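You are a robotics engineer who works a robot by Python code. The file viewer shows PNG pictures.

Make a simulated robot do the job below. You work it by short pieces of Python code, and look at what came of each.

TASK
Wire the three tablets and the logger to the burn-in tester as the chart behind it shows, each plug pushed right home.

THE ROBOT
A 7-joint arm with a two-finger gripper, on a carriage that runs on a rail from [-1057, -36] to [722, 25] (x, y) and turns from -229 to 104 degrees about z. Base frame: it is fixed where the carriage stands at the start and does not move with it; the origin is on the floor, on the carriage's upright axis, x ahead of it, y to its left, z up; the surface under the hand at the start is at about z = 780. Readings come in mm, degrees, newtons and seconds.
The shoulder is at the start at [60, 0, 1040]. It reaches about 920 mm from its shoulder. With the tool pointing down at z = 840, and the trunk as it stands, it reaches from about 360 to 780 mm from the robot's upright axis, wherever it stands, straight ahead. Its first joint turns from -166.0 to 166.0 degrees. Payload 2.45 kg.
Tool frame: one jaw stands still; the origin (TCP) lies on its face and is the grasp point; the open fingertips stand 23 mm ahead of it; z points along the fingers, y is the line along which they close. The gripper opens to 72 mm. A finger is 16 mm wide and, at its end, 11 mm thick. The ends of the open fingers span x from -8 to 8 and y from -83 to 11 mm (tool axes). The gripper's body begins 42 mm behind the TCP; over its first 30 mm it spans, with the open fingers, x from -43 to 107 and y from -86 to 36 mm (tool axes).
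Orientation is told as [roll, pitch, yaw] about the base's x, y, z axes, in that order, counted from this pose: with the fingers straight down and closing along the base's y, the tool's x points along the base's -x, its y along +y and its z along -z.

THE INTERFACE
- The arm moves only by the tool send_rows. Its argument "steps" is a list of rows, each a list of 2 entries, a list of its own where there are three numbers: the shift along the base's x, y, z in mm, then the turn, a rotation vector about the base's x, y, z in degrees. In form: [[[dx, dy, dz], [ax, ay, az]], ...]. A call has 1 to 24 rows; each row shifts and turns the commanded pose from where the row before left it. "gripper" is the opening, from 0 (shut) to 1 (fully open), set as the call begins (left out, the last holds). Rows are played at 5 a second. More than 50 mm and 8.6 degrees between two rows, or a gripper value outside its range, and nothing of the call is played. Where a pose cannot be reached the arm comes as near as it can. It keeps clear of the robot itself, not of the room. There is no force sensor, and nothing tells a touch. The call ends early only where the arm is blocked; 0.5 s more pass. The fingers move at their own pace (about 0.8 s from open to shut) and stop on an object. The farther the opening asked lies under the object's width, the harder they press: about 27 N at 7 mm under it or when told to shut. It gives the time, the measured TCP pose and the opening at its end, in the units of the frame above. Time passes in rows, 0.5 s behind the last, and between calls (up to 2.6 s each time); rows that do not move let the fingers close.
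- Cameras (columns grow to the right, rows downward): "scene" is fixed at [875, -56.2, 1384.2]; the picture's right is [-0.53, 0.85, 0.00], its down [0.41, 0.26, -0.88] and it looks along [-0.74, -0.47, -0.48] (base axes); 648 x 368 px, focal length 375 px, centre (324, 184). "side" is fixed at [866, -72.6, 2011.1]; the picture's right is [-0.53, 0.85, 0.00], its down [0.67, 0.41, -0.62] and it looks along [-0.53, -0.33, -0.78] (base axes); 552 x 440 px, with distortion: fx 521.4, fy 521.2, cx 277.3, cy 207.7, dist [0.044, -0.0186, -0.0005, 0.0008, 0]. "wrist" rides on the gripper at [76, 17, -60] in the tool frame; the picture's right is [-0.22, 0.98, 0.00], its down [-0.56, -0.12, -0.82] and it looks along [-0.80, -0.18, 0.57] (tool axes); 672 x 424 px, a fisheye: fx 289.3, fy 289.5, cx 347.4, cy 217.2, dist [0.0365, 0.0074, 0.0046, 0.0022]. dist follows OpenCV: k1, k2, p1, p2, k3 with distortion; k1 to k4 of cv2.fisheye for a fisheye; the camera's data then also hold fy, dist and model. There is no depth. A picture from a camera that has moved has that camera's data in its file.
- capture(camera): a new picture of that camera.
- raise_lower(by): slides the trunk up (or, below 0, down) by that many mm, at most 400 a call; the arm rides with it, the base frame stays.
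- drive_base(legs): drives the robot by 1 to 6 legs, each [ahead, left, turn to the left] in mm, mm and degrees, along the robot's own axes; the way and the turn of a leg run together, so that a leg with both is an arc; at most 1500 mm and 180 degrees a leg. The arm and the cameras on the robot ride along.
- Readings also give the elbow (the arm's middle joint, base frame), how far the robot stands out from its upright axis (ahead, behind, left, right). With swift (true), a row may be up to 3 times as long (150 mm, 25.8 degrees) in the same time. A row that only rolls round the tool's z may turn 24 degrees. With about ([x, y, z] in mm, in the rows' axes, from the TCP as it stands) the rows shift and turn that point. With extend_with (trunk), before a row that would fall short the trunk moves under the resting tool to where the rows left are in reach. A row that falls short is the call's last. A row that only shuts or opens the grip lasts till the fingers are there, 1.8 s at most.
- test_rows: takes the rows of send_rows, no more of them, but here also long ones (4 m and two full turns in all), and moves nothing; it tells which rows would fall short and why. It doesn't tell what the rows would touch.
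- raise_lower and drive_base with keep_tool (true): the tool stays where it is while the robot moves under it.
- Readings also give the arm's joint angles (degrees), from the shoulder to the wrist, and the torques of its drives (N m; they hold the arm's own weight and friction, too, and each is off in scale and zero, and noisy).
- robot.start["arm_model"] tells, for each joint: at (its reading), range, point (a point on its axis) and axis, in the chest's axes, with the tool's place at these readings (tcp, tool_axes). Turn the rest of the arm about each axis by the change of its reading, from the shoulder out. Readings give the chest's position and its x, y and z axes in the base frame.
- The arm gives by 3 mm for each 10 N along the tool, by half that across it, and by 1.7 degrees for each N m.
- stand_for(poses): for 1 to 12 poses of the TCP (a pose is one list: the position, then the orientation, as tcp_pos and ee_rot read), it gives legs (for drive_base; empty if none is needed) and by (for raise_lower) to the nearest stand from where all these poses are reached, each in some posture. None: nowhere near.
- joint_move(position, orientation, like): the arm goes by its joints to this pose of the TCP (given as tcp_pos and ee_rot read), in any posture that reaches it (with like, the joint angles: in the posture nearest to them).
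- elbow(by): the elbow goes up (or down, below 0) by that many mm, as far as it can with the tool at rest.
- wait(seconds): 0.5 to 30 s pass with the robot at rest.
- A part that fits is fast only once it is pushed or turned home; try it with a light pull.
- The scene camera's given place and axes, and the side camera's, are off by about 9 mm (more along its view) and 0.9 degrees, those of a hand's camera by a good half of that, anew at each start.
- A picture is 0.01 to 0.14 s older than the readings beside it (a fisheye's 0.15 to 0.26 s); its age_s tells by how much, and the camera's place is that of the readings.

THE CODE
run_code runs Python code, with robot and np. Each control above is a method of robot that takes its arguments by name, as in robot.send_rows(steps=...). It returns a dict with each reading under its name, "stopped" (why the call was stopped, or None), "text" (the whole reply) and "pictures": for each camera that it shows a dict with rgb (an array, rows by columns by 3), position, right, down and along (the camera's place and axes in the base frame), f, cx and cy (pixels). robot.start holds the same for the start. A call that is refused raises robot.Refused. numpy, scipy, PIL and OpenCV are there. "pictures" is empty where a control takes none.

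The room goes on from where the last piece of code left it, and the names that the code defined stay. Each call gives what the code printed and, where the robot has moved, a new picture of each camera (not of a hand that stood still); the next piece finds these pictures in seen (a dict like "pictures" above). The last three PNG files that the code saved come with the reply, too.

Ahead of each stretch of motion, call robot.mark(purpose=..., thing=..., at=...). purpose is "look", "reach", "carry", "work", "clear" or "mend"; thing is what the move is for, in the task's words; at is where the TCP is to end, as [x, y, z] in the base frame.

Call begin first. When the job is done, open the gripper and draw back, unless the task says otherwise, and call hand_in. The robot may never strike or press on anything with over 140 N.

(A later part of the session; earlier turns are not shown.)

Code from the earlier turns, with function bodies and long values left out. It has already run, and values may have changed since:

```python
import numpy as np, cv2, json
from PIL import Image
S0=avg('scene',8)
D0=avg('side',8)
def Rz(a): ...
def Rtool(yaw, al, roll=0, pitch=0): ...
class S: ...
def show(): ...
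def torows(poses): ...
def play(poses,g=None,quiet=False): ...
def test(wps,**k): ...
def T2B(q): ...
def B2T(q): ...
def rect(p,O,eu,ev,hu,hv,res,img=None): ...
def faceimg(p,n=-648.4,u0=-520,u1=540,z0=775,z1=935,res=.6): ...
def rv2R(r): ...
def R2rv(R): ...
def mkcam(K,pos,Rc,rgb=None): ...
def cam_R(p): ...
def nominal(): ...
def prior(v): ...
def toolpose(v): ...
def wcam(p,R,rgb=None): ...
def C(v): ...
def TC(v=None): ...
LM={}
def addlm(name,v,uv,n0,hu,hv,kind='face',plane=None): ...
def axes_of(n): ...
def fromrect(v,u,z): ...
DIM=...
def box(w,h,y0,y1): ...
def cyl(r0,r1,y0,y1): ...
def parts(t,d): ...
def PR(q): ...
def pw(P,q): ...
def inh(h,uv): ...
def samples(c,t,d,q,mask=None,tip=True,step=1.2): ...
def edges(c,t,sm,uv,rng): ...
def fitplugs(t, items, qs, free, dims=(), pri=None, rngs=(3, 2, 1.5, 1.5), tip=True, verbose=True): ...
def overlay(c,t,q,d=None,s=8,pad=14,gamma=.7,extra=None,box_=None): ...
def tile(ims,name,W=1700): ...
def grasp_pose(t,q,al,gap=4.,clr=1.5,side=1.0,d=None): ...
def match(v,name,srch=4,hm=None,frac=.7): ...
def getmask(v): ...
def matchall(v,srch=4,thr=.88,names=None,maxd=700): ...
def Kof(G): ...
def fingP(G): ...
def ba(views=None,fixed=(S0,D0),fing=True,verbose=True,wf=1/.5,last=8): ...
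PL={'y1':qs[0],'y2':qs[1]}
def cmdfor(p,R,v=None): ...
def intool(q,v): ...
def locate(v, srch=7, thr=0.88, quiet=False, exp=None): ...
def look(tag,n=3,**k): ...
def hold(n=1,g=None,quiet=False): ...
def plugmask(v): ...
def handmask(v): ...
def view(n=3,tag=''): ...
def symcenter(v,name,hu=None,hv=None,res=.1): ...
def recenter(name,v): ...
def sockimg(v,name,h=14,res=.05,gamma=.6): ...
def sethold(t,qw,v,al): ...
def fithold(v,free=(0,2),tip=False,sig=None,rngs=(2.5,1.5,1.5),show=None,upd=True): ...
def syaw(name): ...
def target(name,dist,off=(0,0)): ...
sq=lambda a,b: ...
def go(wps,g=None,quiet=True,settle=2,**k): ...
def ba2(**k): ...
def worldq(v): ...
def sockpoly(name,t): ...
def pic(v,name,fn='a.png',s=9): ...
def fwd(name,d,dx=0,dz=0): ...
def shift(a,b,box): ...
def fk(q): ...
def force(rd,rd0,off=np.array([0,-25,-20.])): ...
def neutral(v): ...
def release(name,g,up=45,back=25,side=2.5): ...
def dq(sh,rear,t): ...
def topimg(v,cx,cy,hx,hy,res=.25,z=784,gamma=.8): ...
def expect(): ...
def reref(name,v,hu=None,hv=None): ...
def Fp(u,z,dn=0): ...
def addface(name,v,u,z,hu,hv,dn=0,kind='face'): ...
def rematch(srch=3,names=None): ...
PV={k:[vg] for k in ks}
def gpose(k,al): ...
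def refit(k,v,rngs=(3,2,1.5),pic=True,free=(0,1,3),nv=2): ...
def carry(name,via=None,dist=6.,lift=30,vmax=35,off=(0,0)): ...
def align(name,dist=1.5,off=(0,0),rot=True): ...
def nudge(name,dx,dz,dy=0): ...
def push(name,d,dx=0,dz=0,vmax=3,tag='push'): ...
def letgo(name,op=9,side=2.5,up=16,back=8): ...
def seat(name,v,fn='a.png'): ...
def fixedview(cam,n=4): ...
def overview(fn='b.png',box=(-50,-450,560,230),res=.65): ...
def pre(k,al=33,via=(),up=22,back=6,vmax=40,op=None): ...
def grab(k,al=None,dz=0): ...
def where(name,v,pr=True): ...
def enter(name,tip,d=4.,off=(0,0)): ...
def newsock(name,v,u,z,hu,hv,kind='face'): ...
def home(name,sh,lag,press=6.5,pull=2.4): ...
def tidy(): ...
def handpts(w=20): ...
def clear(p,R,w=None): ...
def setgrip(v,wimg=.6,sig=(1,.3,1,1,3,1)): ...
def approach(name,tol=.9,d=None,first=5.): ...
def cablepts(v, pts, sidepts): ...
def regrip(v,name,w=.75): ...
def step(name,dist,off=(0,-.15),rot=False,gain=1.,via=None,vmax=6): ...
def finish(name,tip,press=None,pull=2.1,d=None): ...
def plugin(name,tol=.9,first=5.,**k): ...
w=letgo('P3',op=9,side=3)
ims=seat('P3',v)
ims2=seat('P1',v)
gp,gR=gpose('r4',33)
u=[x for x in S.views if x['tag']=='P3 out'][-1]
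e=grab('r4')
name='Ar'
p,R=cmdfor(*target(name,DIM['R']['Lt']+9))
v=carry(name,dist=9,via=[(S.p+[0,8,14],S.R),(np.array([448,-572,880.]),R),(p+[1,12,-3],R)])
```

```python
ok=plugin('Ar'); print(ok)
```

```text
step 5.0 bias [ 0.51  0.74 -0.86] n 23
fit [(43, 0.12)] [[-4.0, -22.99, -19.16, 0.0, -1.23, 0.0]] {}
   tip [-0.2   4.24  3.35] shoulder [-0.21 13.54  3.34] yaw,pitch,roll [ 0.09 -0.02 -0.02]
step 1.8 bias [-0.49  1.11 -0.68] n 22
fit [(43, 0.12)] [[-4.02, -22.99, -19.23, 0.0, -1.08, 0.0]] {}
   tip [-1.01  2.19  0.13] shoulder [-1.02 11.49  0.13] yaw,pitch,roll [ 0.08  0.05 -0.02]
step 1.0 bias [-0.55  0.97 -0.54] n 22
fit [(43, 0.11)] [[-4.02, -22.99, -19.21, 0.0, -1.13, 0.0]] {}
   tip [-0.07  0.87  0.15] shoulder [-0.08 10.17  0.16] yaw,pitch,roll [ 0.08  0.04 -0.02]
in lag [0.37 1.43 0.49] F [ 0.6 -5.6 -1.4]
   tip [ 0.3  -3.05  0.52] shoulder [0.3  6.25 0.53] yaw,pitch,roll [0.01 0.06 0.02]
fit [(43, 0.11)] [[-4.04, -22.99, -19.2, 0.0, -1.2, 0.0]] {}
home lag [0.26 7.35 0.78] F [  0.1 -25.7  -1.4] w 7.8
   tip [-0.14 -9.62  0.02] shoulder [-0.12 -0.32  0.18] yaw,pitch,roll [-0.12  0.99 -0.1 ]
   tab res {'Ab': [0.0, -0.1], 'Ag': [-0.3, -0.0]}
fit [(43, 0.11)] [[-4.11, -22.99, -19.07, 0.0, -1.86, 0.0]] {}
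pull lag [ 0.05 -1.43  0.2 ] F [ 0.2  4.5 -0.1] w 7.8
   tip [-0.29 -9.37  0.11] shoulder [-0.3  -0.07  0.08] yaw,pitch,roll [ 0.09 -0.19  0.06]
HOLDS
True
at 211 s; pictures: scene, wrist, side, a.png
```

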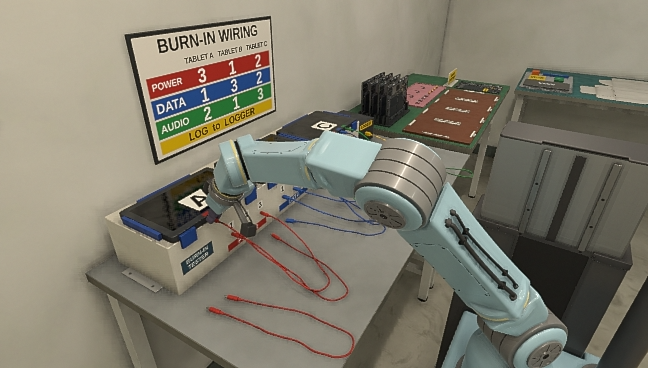

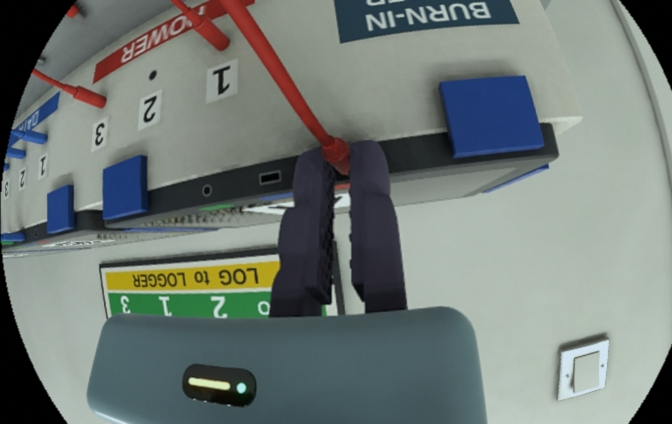

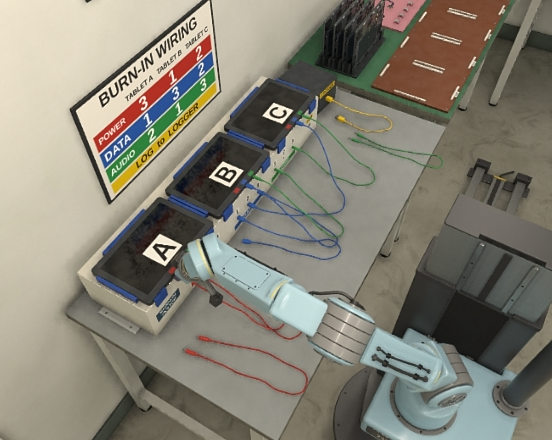

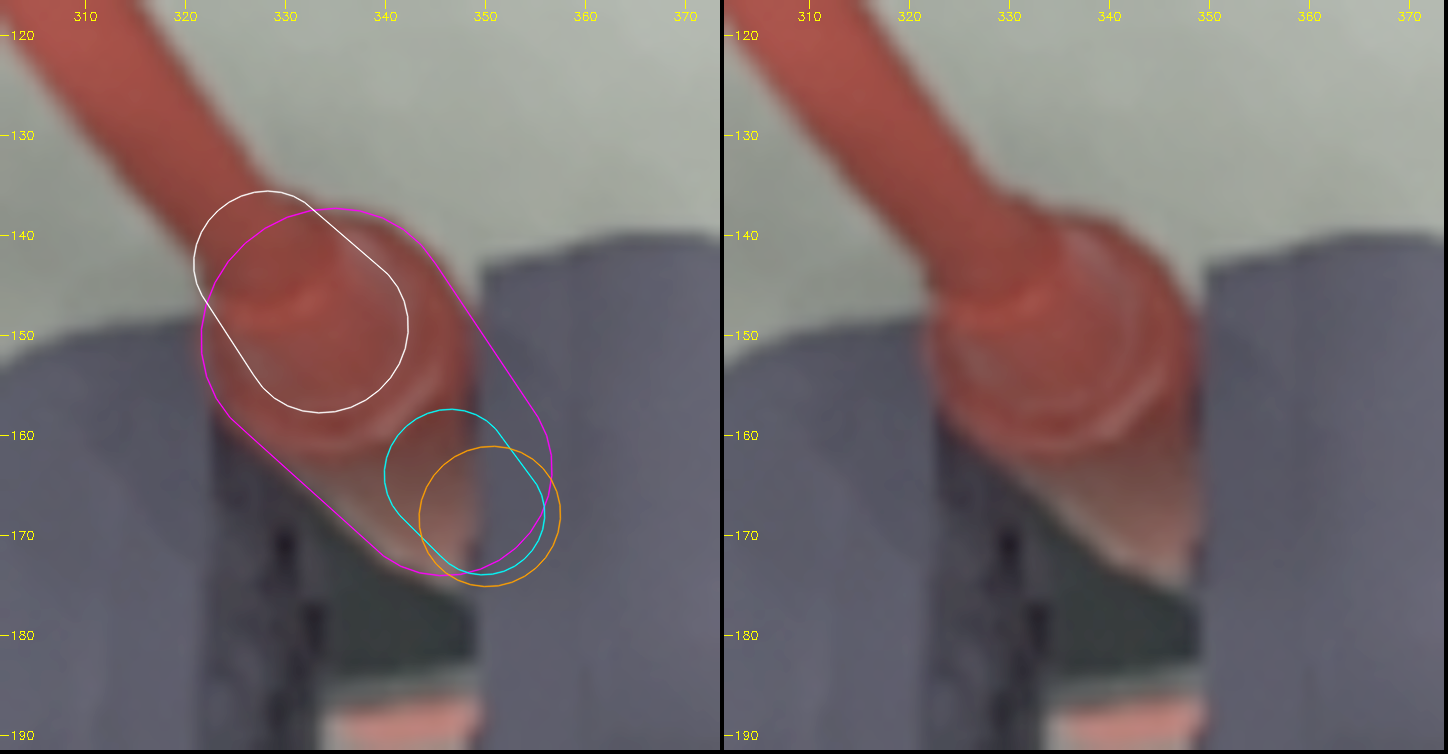

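```python
w=letgo('Ar',op=9,side=3)
go(w+[(np.array([410,-570,972.]),Rtool(4,29)),(np.array([290,-545,935.]),Rtool(12,26))],vmax=40,settle=3); v=look('Ar out'); ims=seat('Ar',v)
gp,gR=gpose('b1',33); print(gp)
for up in [0,10,22,35,50,70]: print(up,clear(gp+Rz(23)@[0,6*(up>0),up],gR,w=19))
overview(box=(240,-480,260,190),res=0.5)
```

```text
loc Ar out 23 true [ 289.32 -542.86  936.36] -cmd [-0.68  2.14  1.36] [ 0.   -0.01  0.17] -read [ 0.   -0.13 -0.12 -0.   -0.06 -0.01] rms 0.11 sd [0.07 0.08 0.07]
seat Ar [ 0.01 -0.24  0.  ] yaw -0.0 n [54]
[ 190.88865225 -579.59561766  805.14653534]
0 {'D1': 19.4, 'D2': 11.9, 'face': 28.3}
10 {'D1': 18.9, 'D2': 23.3, 'face': 33.9}
22 {'D1': 13.7, 'Bb': 25.1, 'face': 33.9}
35 {'D1': 7.9, 'Bb': 18.4, 'face': 33.9}
50 {'D1': 6.4, 'Bb': 10.6, 'face': 33.9}
70 {'D1': 20.5, 'Bb': 5.9, 'face': 33.9}
at 214 s; pictures: scene, wrist, side, a.png, b.png
```

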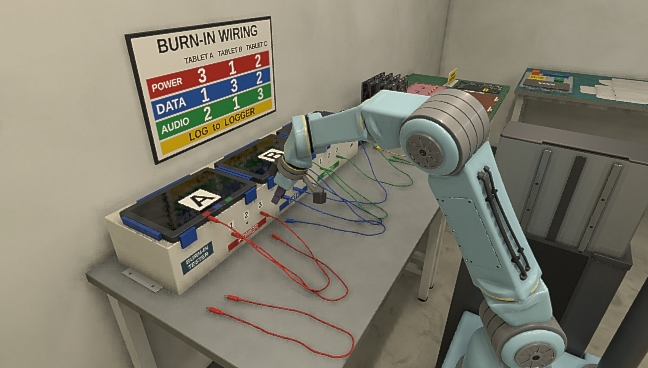

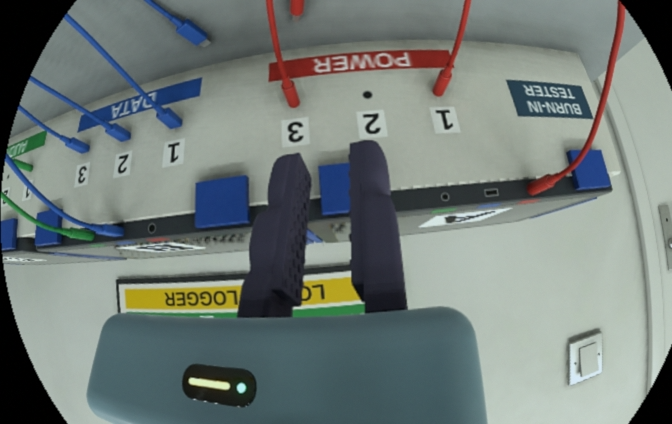

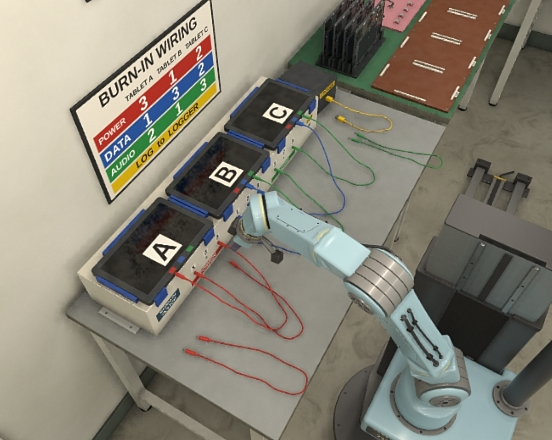

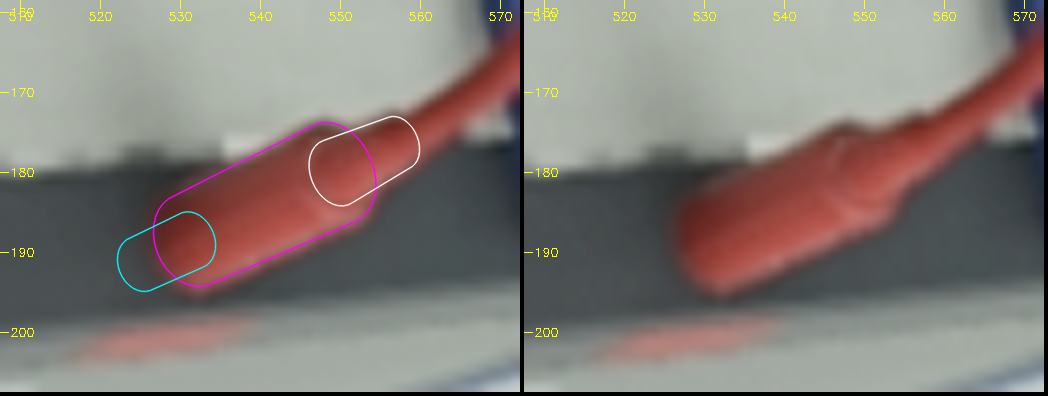

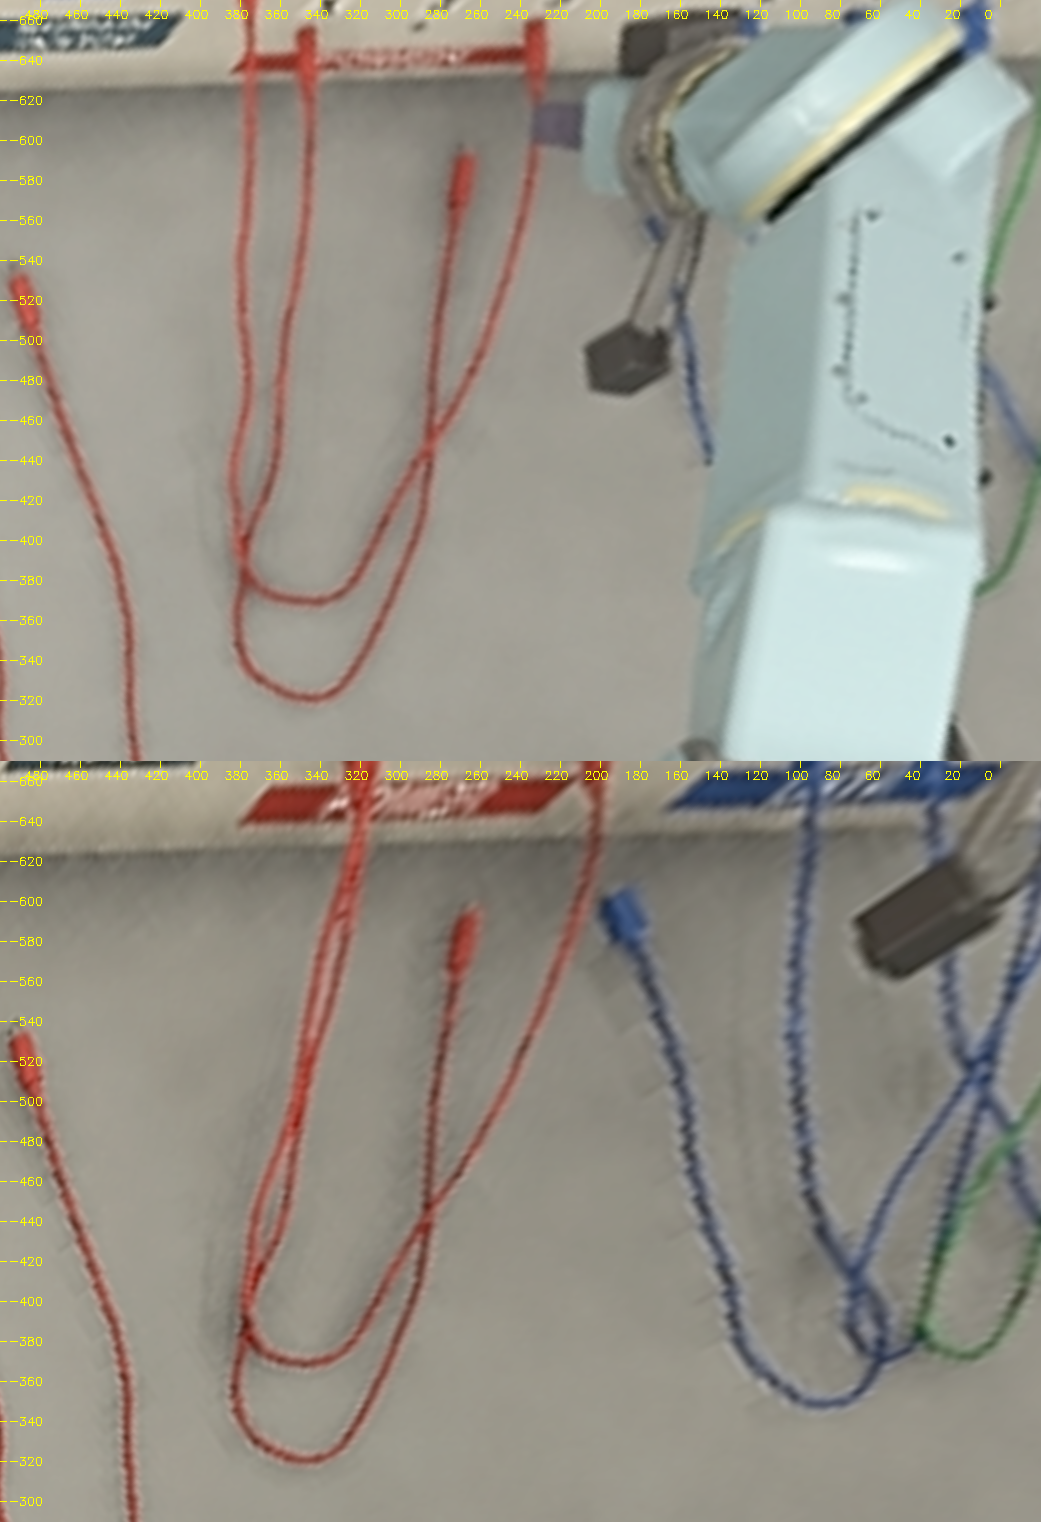

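```python
S.thing='blue data plug for tablet A'
PV['b1']=[]; refit('b1',v,nv=1,pic=False)
gp,gR=gpose('b1',33); pp=gp+Rz(PL['b1'][3])@[0,6,19]
wp=[(np.array([228,-556,880.]),Rtool(19,31)),(pp+[18,4,8],gR),(pp,gR)]
prev=(S.p,S.R)
for p,R in wp:
    for a in (.33,.66,1): print((prev[0]*(1-a)+p*a).round(),clear(prev[0]*(1-a)+p*a,R,w=19))
    prev=(p,R)
v=pre('b1',via=wp[:2],up=19,vmax=32)
```

```text
fit [(63, 0.19)] [[192.46, -602.52, 783.6, 23.52, 0.0, 0.0]] {}
  moved [-0.41  0.38  0.    0.6   0.    0.  ]
[ 270. -549.  917.] {'face': 58.6}
[ 249. -552.  899.] {'face': 55.7}
[ 228. -556.  880.] {'face': 52.7}
[ 221. -561.  864.] {'face': 46.0}
[ 213. -565.  848.] {'face': 41.7}
[ 206. -570.  832.] {'D1': 23.4, 'Bb': 27.6, 'face': 37.3}
[ 200. -571.  830.] {'D1': 19.1, 'Bb': 25.9, 'face': 36.2}
[ 194. -572.  827.] {'D1': 16.0, 'Bb': 25.8, 'face': 35.1}
[ 188. -574.  824.] {'D1': 15.0, 'Bb': 26.2, 'face': 33.9}
loc b1 pre 12 true [ 188.99 -575.52  823.81] -cmd [0.47 0.36 1.02] [ 0.34  0.24 -0.08] -read [-0.48 -0.64  0.64  0.01  0.02 -0.02] rms 0.09 sd [0.09 0.05 0.09]
fit [(63, 0.22), (80, 0.16)] [[192.6, -602.56, 783.6, 23.23, 0.0, 0.0]] {}
  moved [ 0.13 -0.04  0.   -0.29  0.    0.  ]
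at 216 s; pictures: scene, wrist, side, a.png
```

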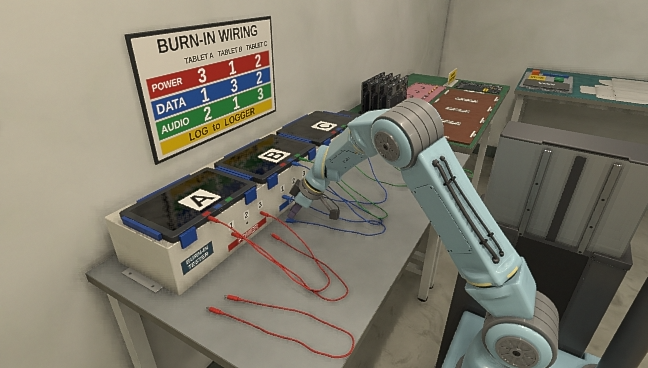

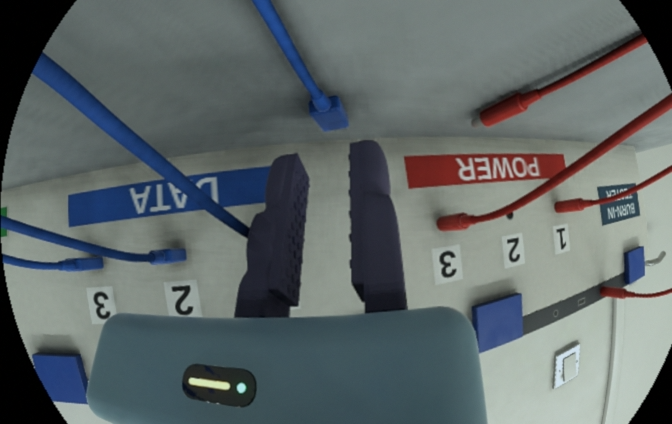

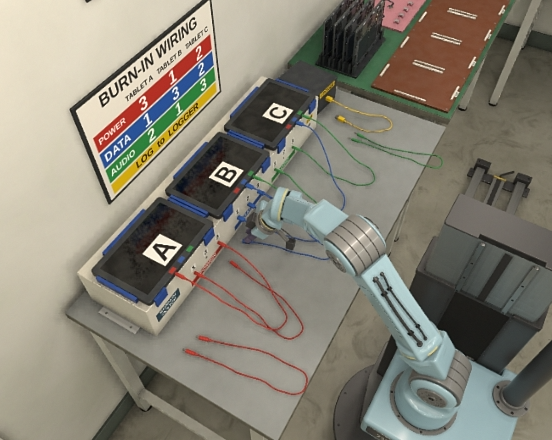

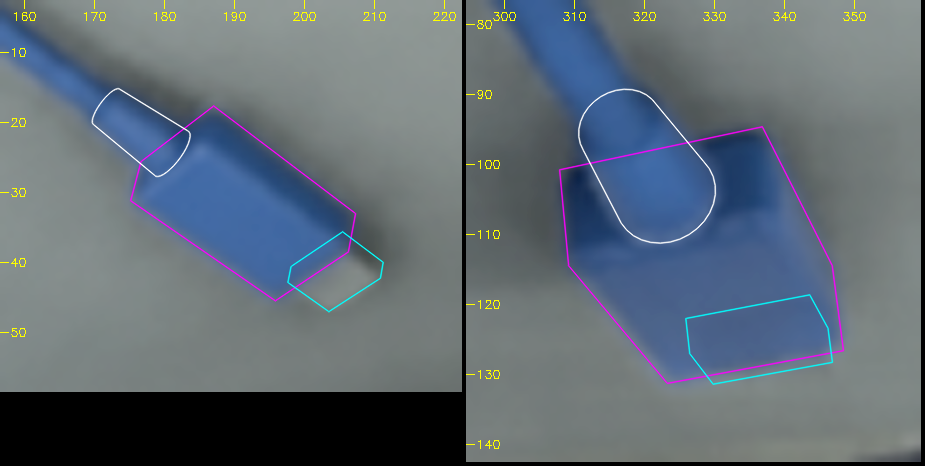

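```python
e=grab('b1')
assert e[2]<1.3 and 10.3<S.rd['grip_width']<12
S.tmouth=S.rd['time_s']+.1
name='Ab'; p,R=cmdfor(*target(name,DIM['B']['Lt']+9)); print(p,clear(p,R,w=11.5),clear(p+[0,-15,0],R,w=11.5),clear(p+[3,-15,0],R,w=19))
v=carry(name,dist=9,via=[(S.p+[2,3,14],S.R),(np.array([215,-564,875.]),Rtool(17,33)),(np.array([290,-568,925.]),Rtool(7,33)),(p+[-12,16,1],R),(p+[0,8,0],R)])
regrip(v,name,.9); where(name,v); pic(v,name)
```

```text
t 218.0 tcp [ 190.7 -578.2  803.8] dev [ 0.68  1.43 -0.33] [ 0.34  0.24 -0.22] w 11.3 stop None q [88.4, 36.2, -25.4, 100.5, 55.8, 44.2, -103.4] tq [-0.99, -18.78, -3.35, -6.92, 0.31, -0.02, -0.02]
  tcp-goal [-0.37  0.07 -1.33] n 12
held [ -5.65 -22.31 -20.21   0.    -0.03   0.  ] [-0.01 -0.03 -0.01]
fit [(47, 0.16)] [[-5.8, -22.31, -19.65, 0.0, -1.42, 0.0]] {}
[ 398.40876156 -593.10544     938.58151441] {'Ar': 14.9, 'face': 17.1} {'Ar': 15.4, 'face': 2.1} {'Ar': 12.4, 'face': 2.0}
t 220.7 tcp [ 399.7 -592.4  940.8] dev [1.29 0.71 2.22] [0.2  0.1  0.09] w 11.3 stop None q [43.5, 33.1, -53.7, 90.8, 28.8, 45.1, -33.8] tq [-0.92, -15.87, -5.53, -7.73, 0.01, -0.67, -0.13]
loc Ab 9 17 true [ 399.74 -592.15  939.5 ] -cmd [1.34 0.95 0.91] [0.22 0.04 0.15] -read [ 0.52  0.31 -0.37 -0.03 -0.04 -0.  ] rms 0.04 sd [0.1  0.16 0.16]
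fit [(47, 0.12)] [[-5.75, -22.31, -19.75, 0.0, -1.58, 0.0]] {}
   tip [1.3  9.55 1.63] shoulder [ 1.28 15.94  1.53] yaw,pitch,roll [ 0.22 -0.88 -0.06]
at 221 s; pictures: scene, wrist, side, a.png
```

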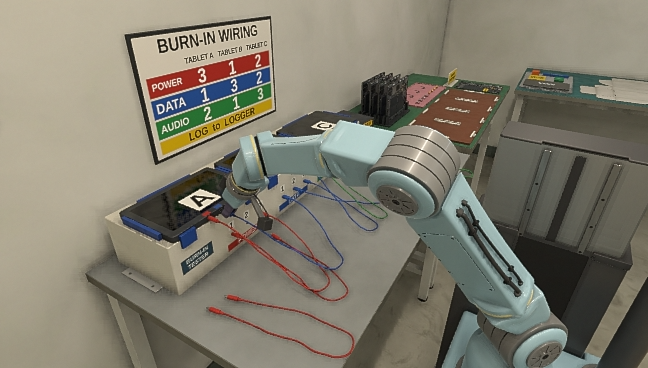

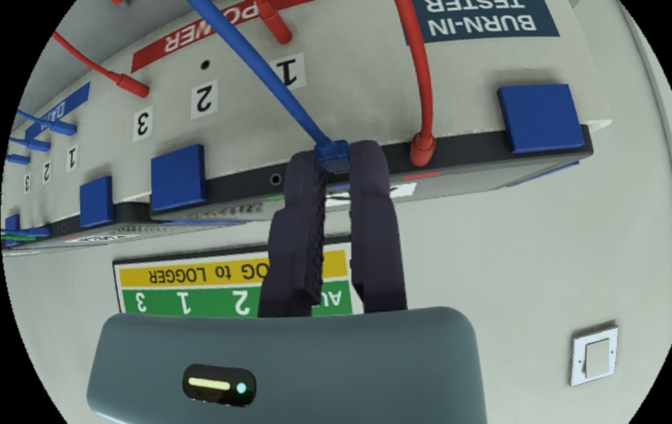

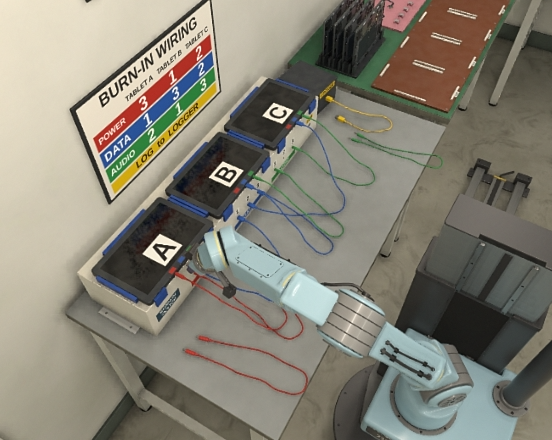

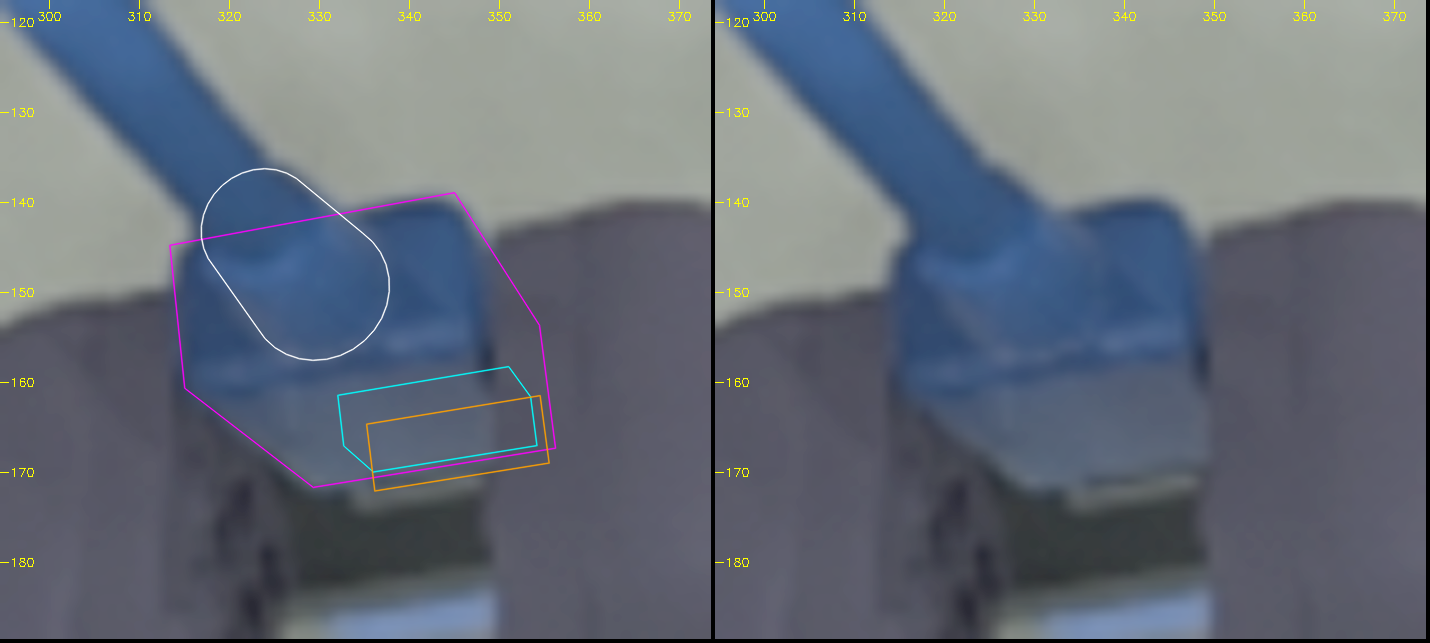

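```python
ok=plugin('Ab',pull=2.4); print(ok)
```

```text
step 5.0 bias [0.65 1.21 0.75] n 13
fit [(47, 0.09)] [[-5.76, -22.31, -19.64, 0.0, -1.89, 0.0]] {}
   tip [-0.66  5.31  0.1 ] shoulder [-0.64 11.71  0.07] yaw,pitch,roll [-0.17 -0.25 -0.05]
step 1.8 bias [-0.25  0.7   0.73] n 12
fit [(46, 0.12)] [[-5.78, -22.31, -19.7, 0.0, -1.7, 0.0]] {}
   tip [-0.8   1.31  0.11] shoulder [-0.79  7.71  0.09] yaw,pitch,roll [-0.08 -0.19  0.  ]
in lag [0.84 2.99 0.03] F [ 0.2 -7.9 -1.2]
   tip [ 0.64 -2.43  0.09] shoulder [0.66 3.97 0.09] yaw,pitch,roll [-0.19 -0.01  0.04]
fit [(46, 0.13)] [[-5.7, -22.31, -19.36, 0.0, -2.68, 0.0]] {}
home lag [1.19 7.5  0.59] F [  0.5 -26.3   2. ] w 11.3
   tip [ 0.29 -7.01  0.08] shoulder [ 0.33 -0.62  0.2 ] yaw,pitch,roll [-0.35  1.03 -0.07]
   tab res {}
fit [(46, 0.1)] [[-5.73, -22.31, -19.59, 0.0, -2.04, 0.0]] {}
pull lag [ 0.69 -1.22 -0.22] F [-1.2  5.9 -2.8] w 11.3
   tip [-0.02 -6.48  0.11] shoulder [-0.03 -0.09  0.04] yaw,pitch,roll [ 0.13 -0.66  0.06]
SLIPPED
False
at 226 s; pictures: scene, wrist, side, a.png
```

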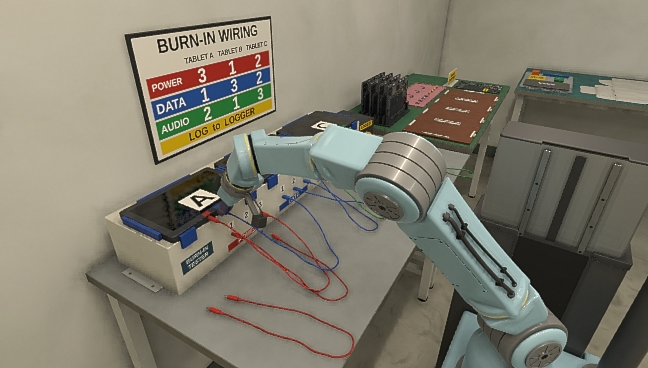

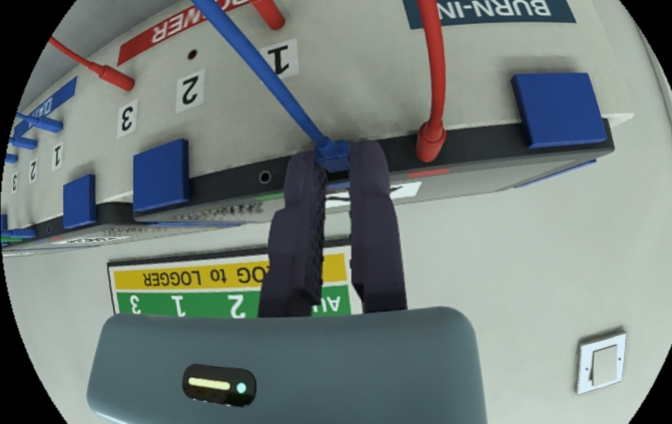

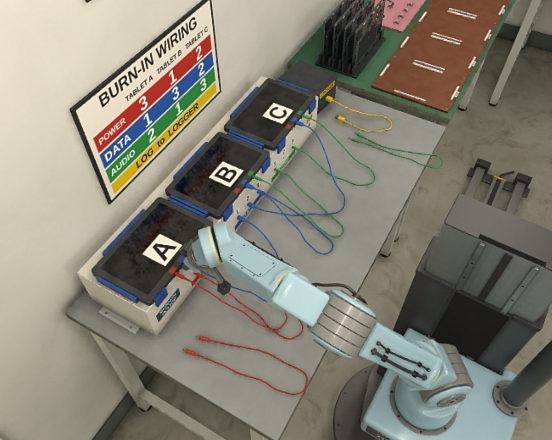

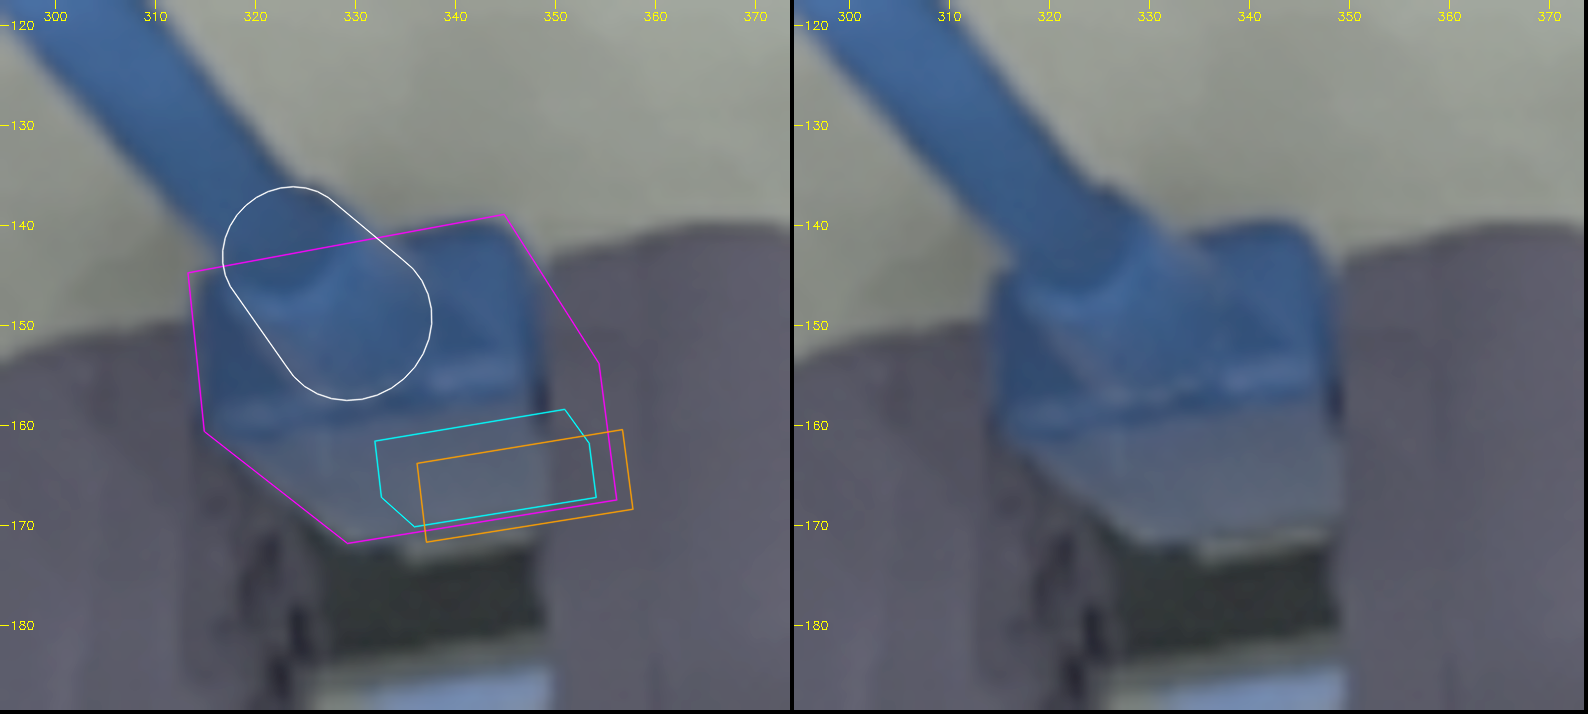

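```python
u1=S.views[-4]; print(u1['tag'])
Image.fromarray(faceimg(C(u1),n=S.G['fn'],u0=230,u1=540,res=.25)).save('b.png')
r=match(u1,'Ag',3,getmask(u1)); print(r)
uR=[x for x in S.views if x['tag']=='Ar 9'][-1]
addface('BIa',uR,498,855,10,7); addface('BIb',uR,445,853,16,9)
addface('brA1',uR,462,889,9,7,dn=6,kind='misc'); addface('brA2',uR,496,889,9,7,dn=6,kind='misc')
addface('brA3',uR,286,889,9,7,dn=6,kind='misc'); addface('brA4',uR,254,889,9,7,dn=6,kind='misc')
LM['Ag']['hv']=4.8; LM['Ag']['hu']=4.8
keep=[u for u in S.views if u['tag'].startswith('*Ab')]
rematch(4,names=['BIa','BIb','brA1','brA2','brA3','brA4','Ag'])
ba2(last=6)
print({k:((LM[k]['X']@Rz(S.G['fy'])).round(2).tolist(),sum(k in u.get('obs',{}) for u in S.views)) for k in ['BIa','BIb','brA1','brA2','brA3','brA4','Ag','Ab']})
for u in S.views[-3:]: print(u['tag'],list(u['obs'])); where('Ab',u)
```

```text
Ab 1.8
(array([272.8262236 , 179.07270201]), np.float64(0.8593344705911798), array([-0.62892062,  0.08491676]))
73 Ab 9 24 d [ 0.57  0.07 -0.36 -0.03 -0.02 -0.02] rms 0.42 max 2.82
74 Ab 5 19 d [-0.01 -0.13 -1.07  0.14 -0.04 -0.14] rms 0.06 max 0.24
75 Ab 1.8 18 d [ 0.24 -0.34  0.87  0.03 -0.   -0.03] rms 0.1 max 0.55
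76 *Ab in 17 d [-0.41  0.32  0.09  0.02 -0.   -0.04] rms 0.06 max 0.31
77 *Ab home 17 d [-0.21  0.14 -0.12  0.02  0.02  0.02] rms 0.16 max 0.88
78 *Ab pull 20 d [ 0.35 -0.33  0.16  0.02  0.07 -0.02] rms 0.55 max 3.5
cost 965.7 X [ 75.86  14.93 -59.85] [-0.33  0.04 -0.05] sd [0.23 0.14 0.33 0.03 0.06 0.03]
{'fy': (1.92, 0.02), 'fn': (-642.72, 0.33), 'tabn': (-643.76, 0.35), 'ly': (-5.05, 0.23), 'ln': (-709.4, 1.56), 'cn': (-893.2, 0.41), 'zs': (835.15, 0.24), 'zt': (918.13, 0.23), 'ztop': (926.29, 0.25), 'zb': (-31.65, 0.27), 'hx': (7.36, 0.1), 'py': (0.88, 0.1), 'zf': (22.75, 0.19), 'df': (0.0, 0.0), 'dcx': (-0.0, 0.0), 'dcy': (-0.0, 0.0), 'dk': (-0.0, 0.0)}
{'BIa': ([498.28, -642.7, 855.11], 25), 'BIb': ([445.28, -642.69, 853.11], 25), 'brA1': ([463.08, -638.93, 888.15], 17), 'brA2': ([496.91, -637.88, 888.65], 24), 'brA3': ([284.03, -638.68, 888.23], 15), 'brA4': ([252.33, -638.08, 888.45], 21), 'Ag': ([336.61, -643.73, 918.16], 17), 'Ab': ([372.76, -643.78, 918.18], 13)}
*Ab in ['dD3', 'dD2', 'dD1', 'bD+', 'dP3', 'cL', 'c4', 'c5', 'P2', 'dP2', 'tP2', 'BIa', 'BIb', 'brA1', 'brA2', 'brA3', 'brA4']
   tip [ 0.64 -2.37  0.  ] shoulder [0.66 4.03 0.  ] yaw,pitch,roll [-0.18 -0.02  0.05]
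*Ab home ['dD3', 'dD2', 'dD1', 'bD+', 'dP3', 'cL', 'c4', 'c5', 'P2', 'dP2', 'tP2', 'BIa', 'BIb', 'brA1', 'brA2', 'brA3', 'brA4']
   tip [ 0.22 -6.94 -0.  ] shoulder [ 0.26 -0.54  0.11] yaw,pitch,roll [-0.33  1.01 -0.06]
*Ab pull ['dD3', 'dD2', 'dD1', 'bD+', 'dP3', 'c3', 'cL', 'c4', 'c5', 'c8', 'cA2', 'P2', 'dP2', 'tP2', 'BIa', 'BIb', 'brA1', 'brA2', 'brA3', 'brA4']
   tip [-0.05 -6.4   0.04] shoulder [-0.06  0.   -0.03] yaw,pitch,roll [ 0.15 -0.67  0.07]
at 226 s; pictures: b.png
```

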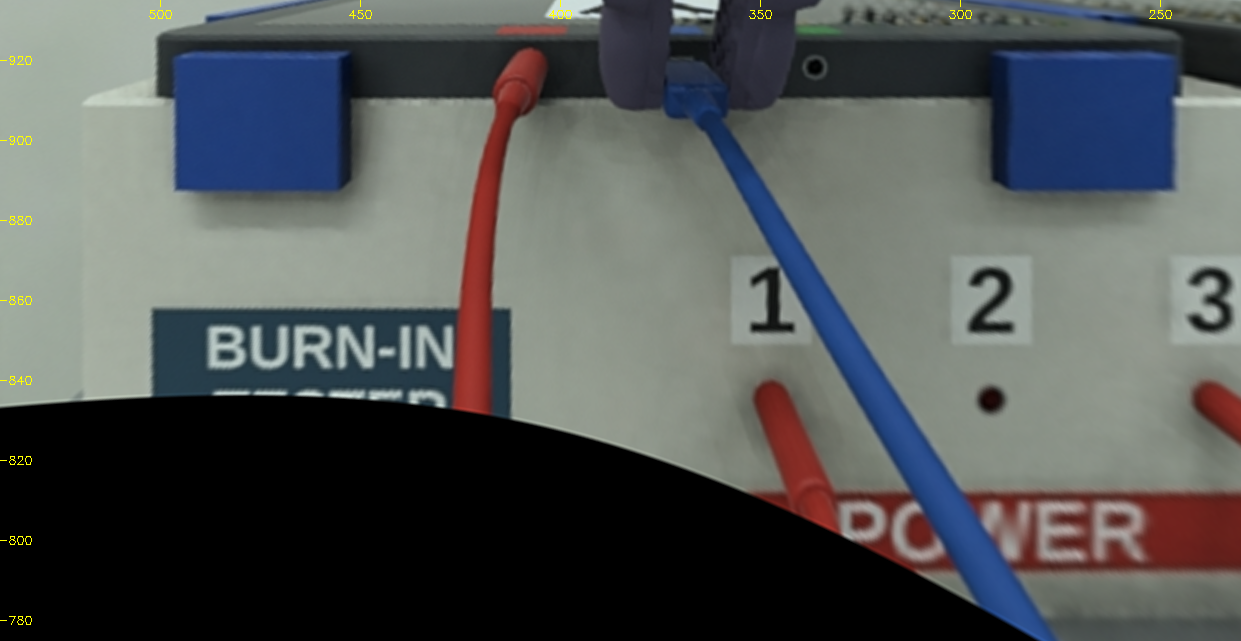

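```python
for k in ['brA1','brA3']:
    LM.pop(k)
    for u in S.views+[S0,D0]: u.get('obs',{}).pop(k,None)
w=letgo('Ab',op=7.5,side=3)
go(w+[(np.array([380,-578,975.]),Rtool(1,31)),(np.array([318,-552,945.]),Rtool(-4,24))],vmax=35,settle=3); v=look('Ab out'); ims=seat('Ab',v); ims2=seat('Ar',v); tile(list(ims)+list(ims2),'a.png')
overview(box=(280,-480,240,190),res=0.5)
```

```text
loc Ab out 25 true [ 317.78 -550.08  944.16] -cmd [-0.22  1.92 -0.84] [0.03 0.03 0.09] -read [-0.71  0.71 -0.02 -0.01 -0.03  0.02] rms 0.13 sd [0.06 0.12 0.1 ]
seat Ab [-0.43  0.55  0.  ] yaw 0.0 n [49]
seat Ar [-0.35  0.14  0.  ] yaw -0.1 n [60]
at 229 s; pictures: scene, wrist, side, a.png, b.png
```

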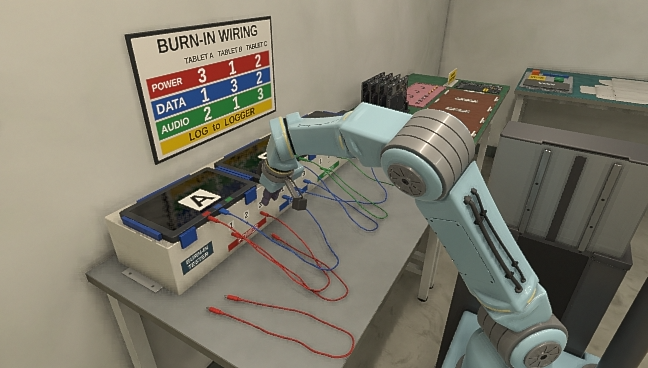

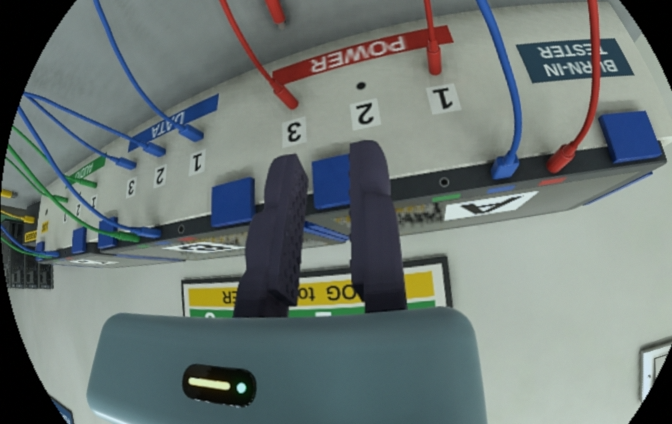

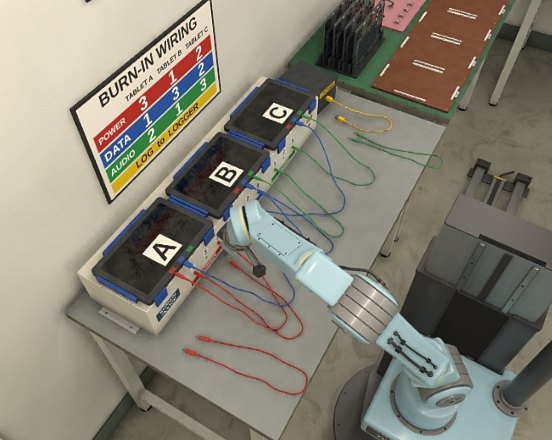

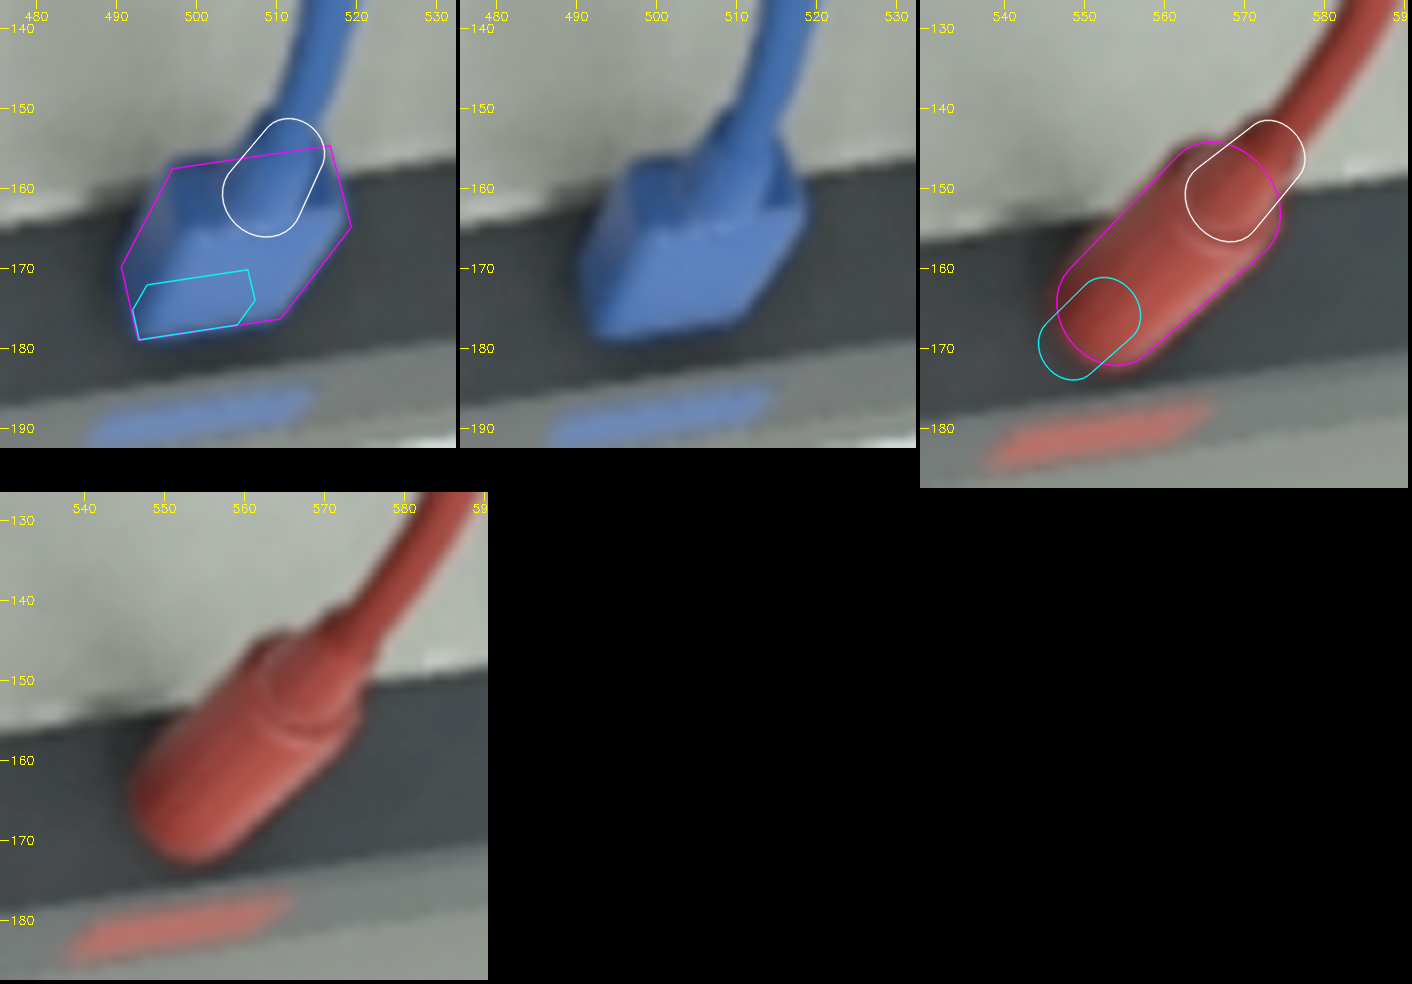

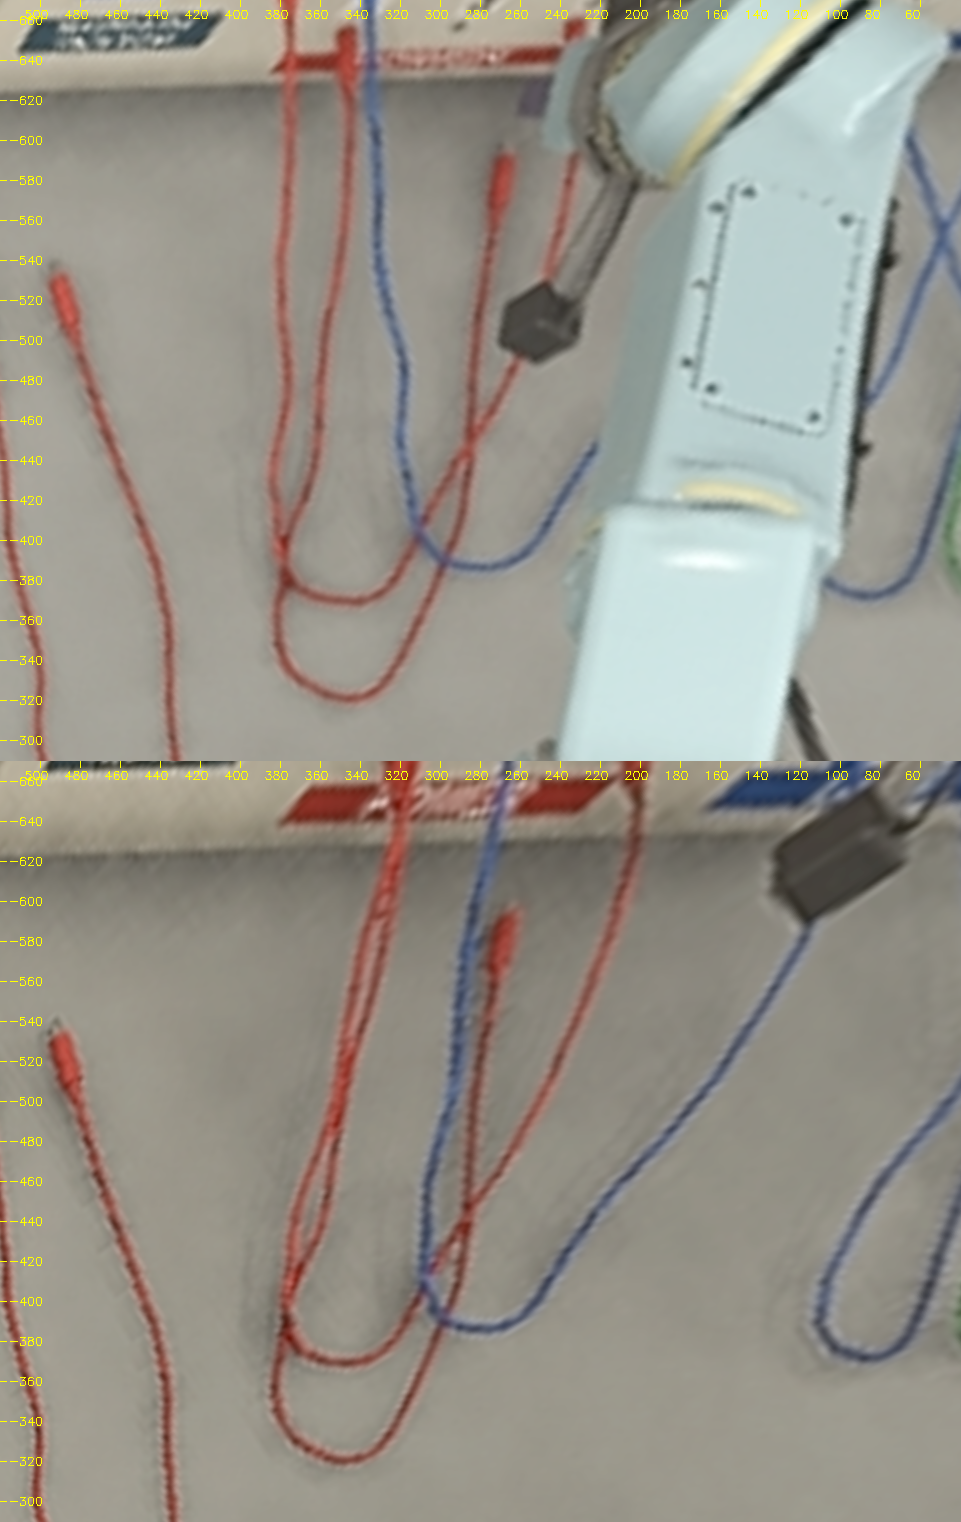

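```python
S.thing='red power plug for tablet B'
uu=[x for x in S.views if x['tag']=='b1 pre'][-1]; PV['r1']=[]; refit('r1',uu,nv=1,pic=False)
gp,gR=gpose('r1',33); pp=gp+Rz(PL['r1'][3])@[0,6,16]; print(gp,pp)
wp=[(np.array([252,-555,885.]),Rtool(-7,30)),(np.array([239,-559,850.]),gR),(np.array([243,pp[1],pp[2]+3]),gR),(pp,gR),(gp,gR)]
prev=(S.p,S.R)
for p,R in wp:
    for a in (.5,1): print((prev[0]*(1-a)+p*a).round(),clear(prev[0]*(1-a)+p*a,R,w=17))
    prev=(p,R)
v=pre('r1',via=wp[:3],up=16,vmax=28,op=8)
```

```text
fit [(109, 0.12)] [[268.57, -590.92, 784.8, -9.15, 0.0, 0.0]] {}
  moved [ 1.01 -0.49  0.    0.33  0.    0.  ]
[ 278.01327351 -569.40976131  804.94653534] [ 278.9670661  -563.48605641  820.94653534]
[ 285. -554.  915.] {'face': 60.1}
[ 252. -555.  885.] {'face': 59.7}
[ 246. -557.  868.] {'P3': 28.0, 'face': 56.8}
[ 239. -559.  850.] {'P3': 23.8, 'face': 55.0}
[ 241. -561.  837.] {'P3': 22.8, 'face': 52.7}
[ 243. -563.  824.] {'P3': 27.2, 'face': 50.4}
[ 261. -563.  822.] {'P3': 28.5, 'face': 49.8}
[ 279. -563.  821.] {'face': 49.2}
[ 278. -566.  813.] {'face': 46.3}
[ 278. -569.  805.] {'face': 43.3}
loc r1 pre 18 true [ 278.23 -563.4   819.94] -cmd [-0.96  2.01 -1.85] [0.25 0.14 0.24] -read [-0.64 -0.32  0.12 -0.03  0.01 -0.01] rms 0.11 sd [0.06 0.08 0.15]
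fit [(110, 0.44), (75, 0.26)] [[267.92, -590.47, 784.8, -9.38, 0.0, 0.0]] {}
  moved [-0.65  0.45  0.   -0.24  0.    0.  ]
at 231 s; pictures: scene, wrist, side, a.png
```

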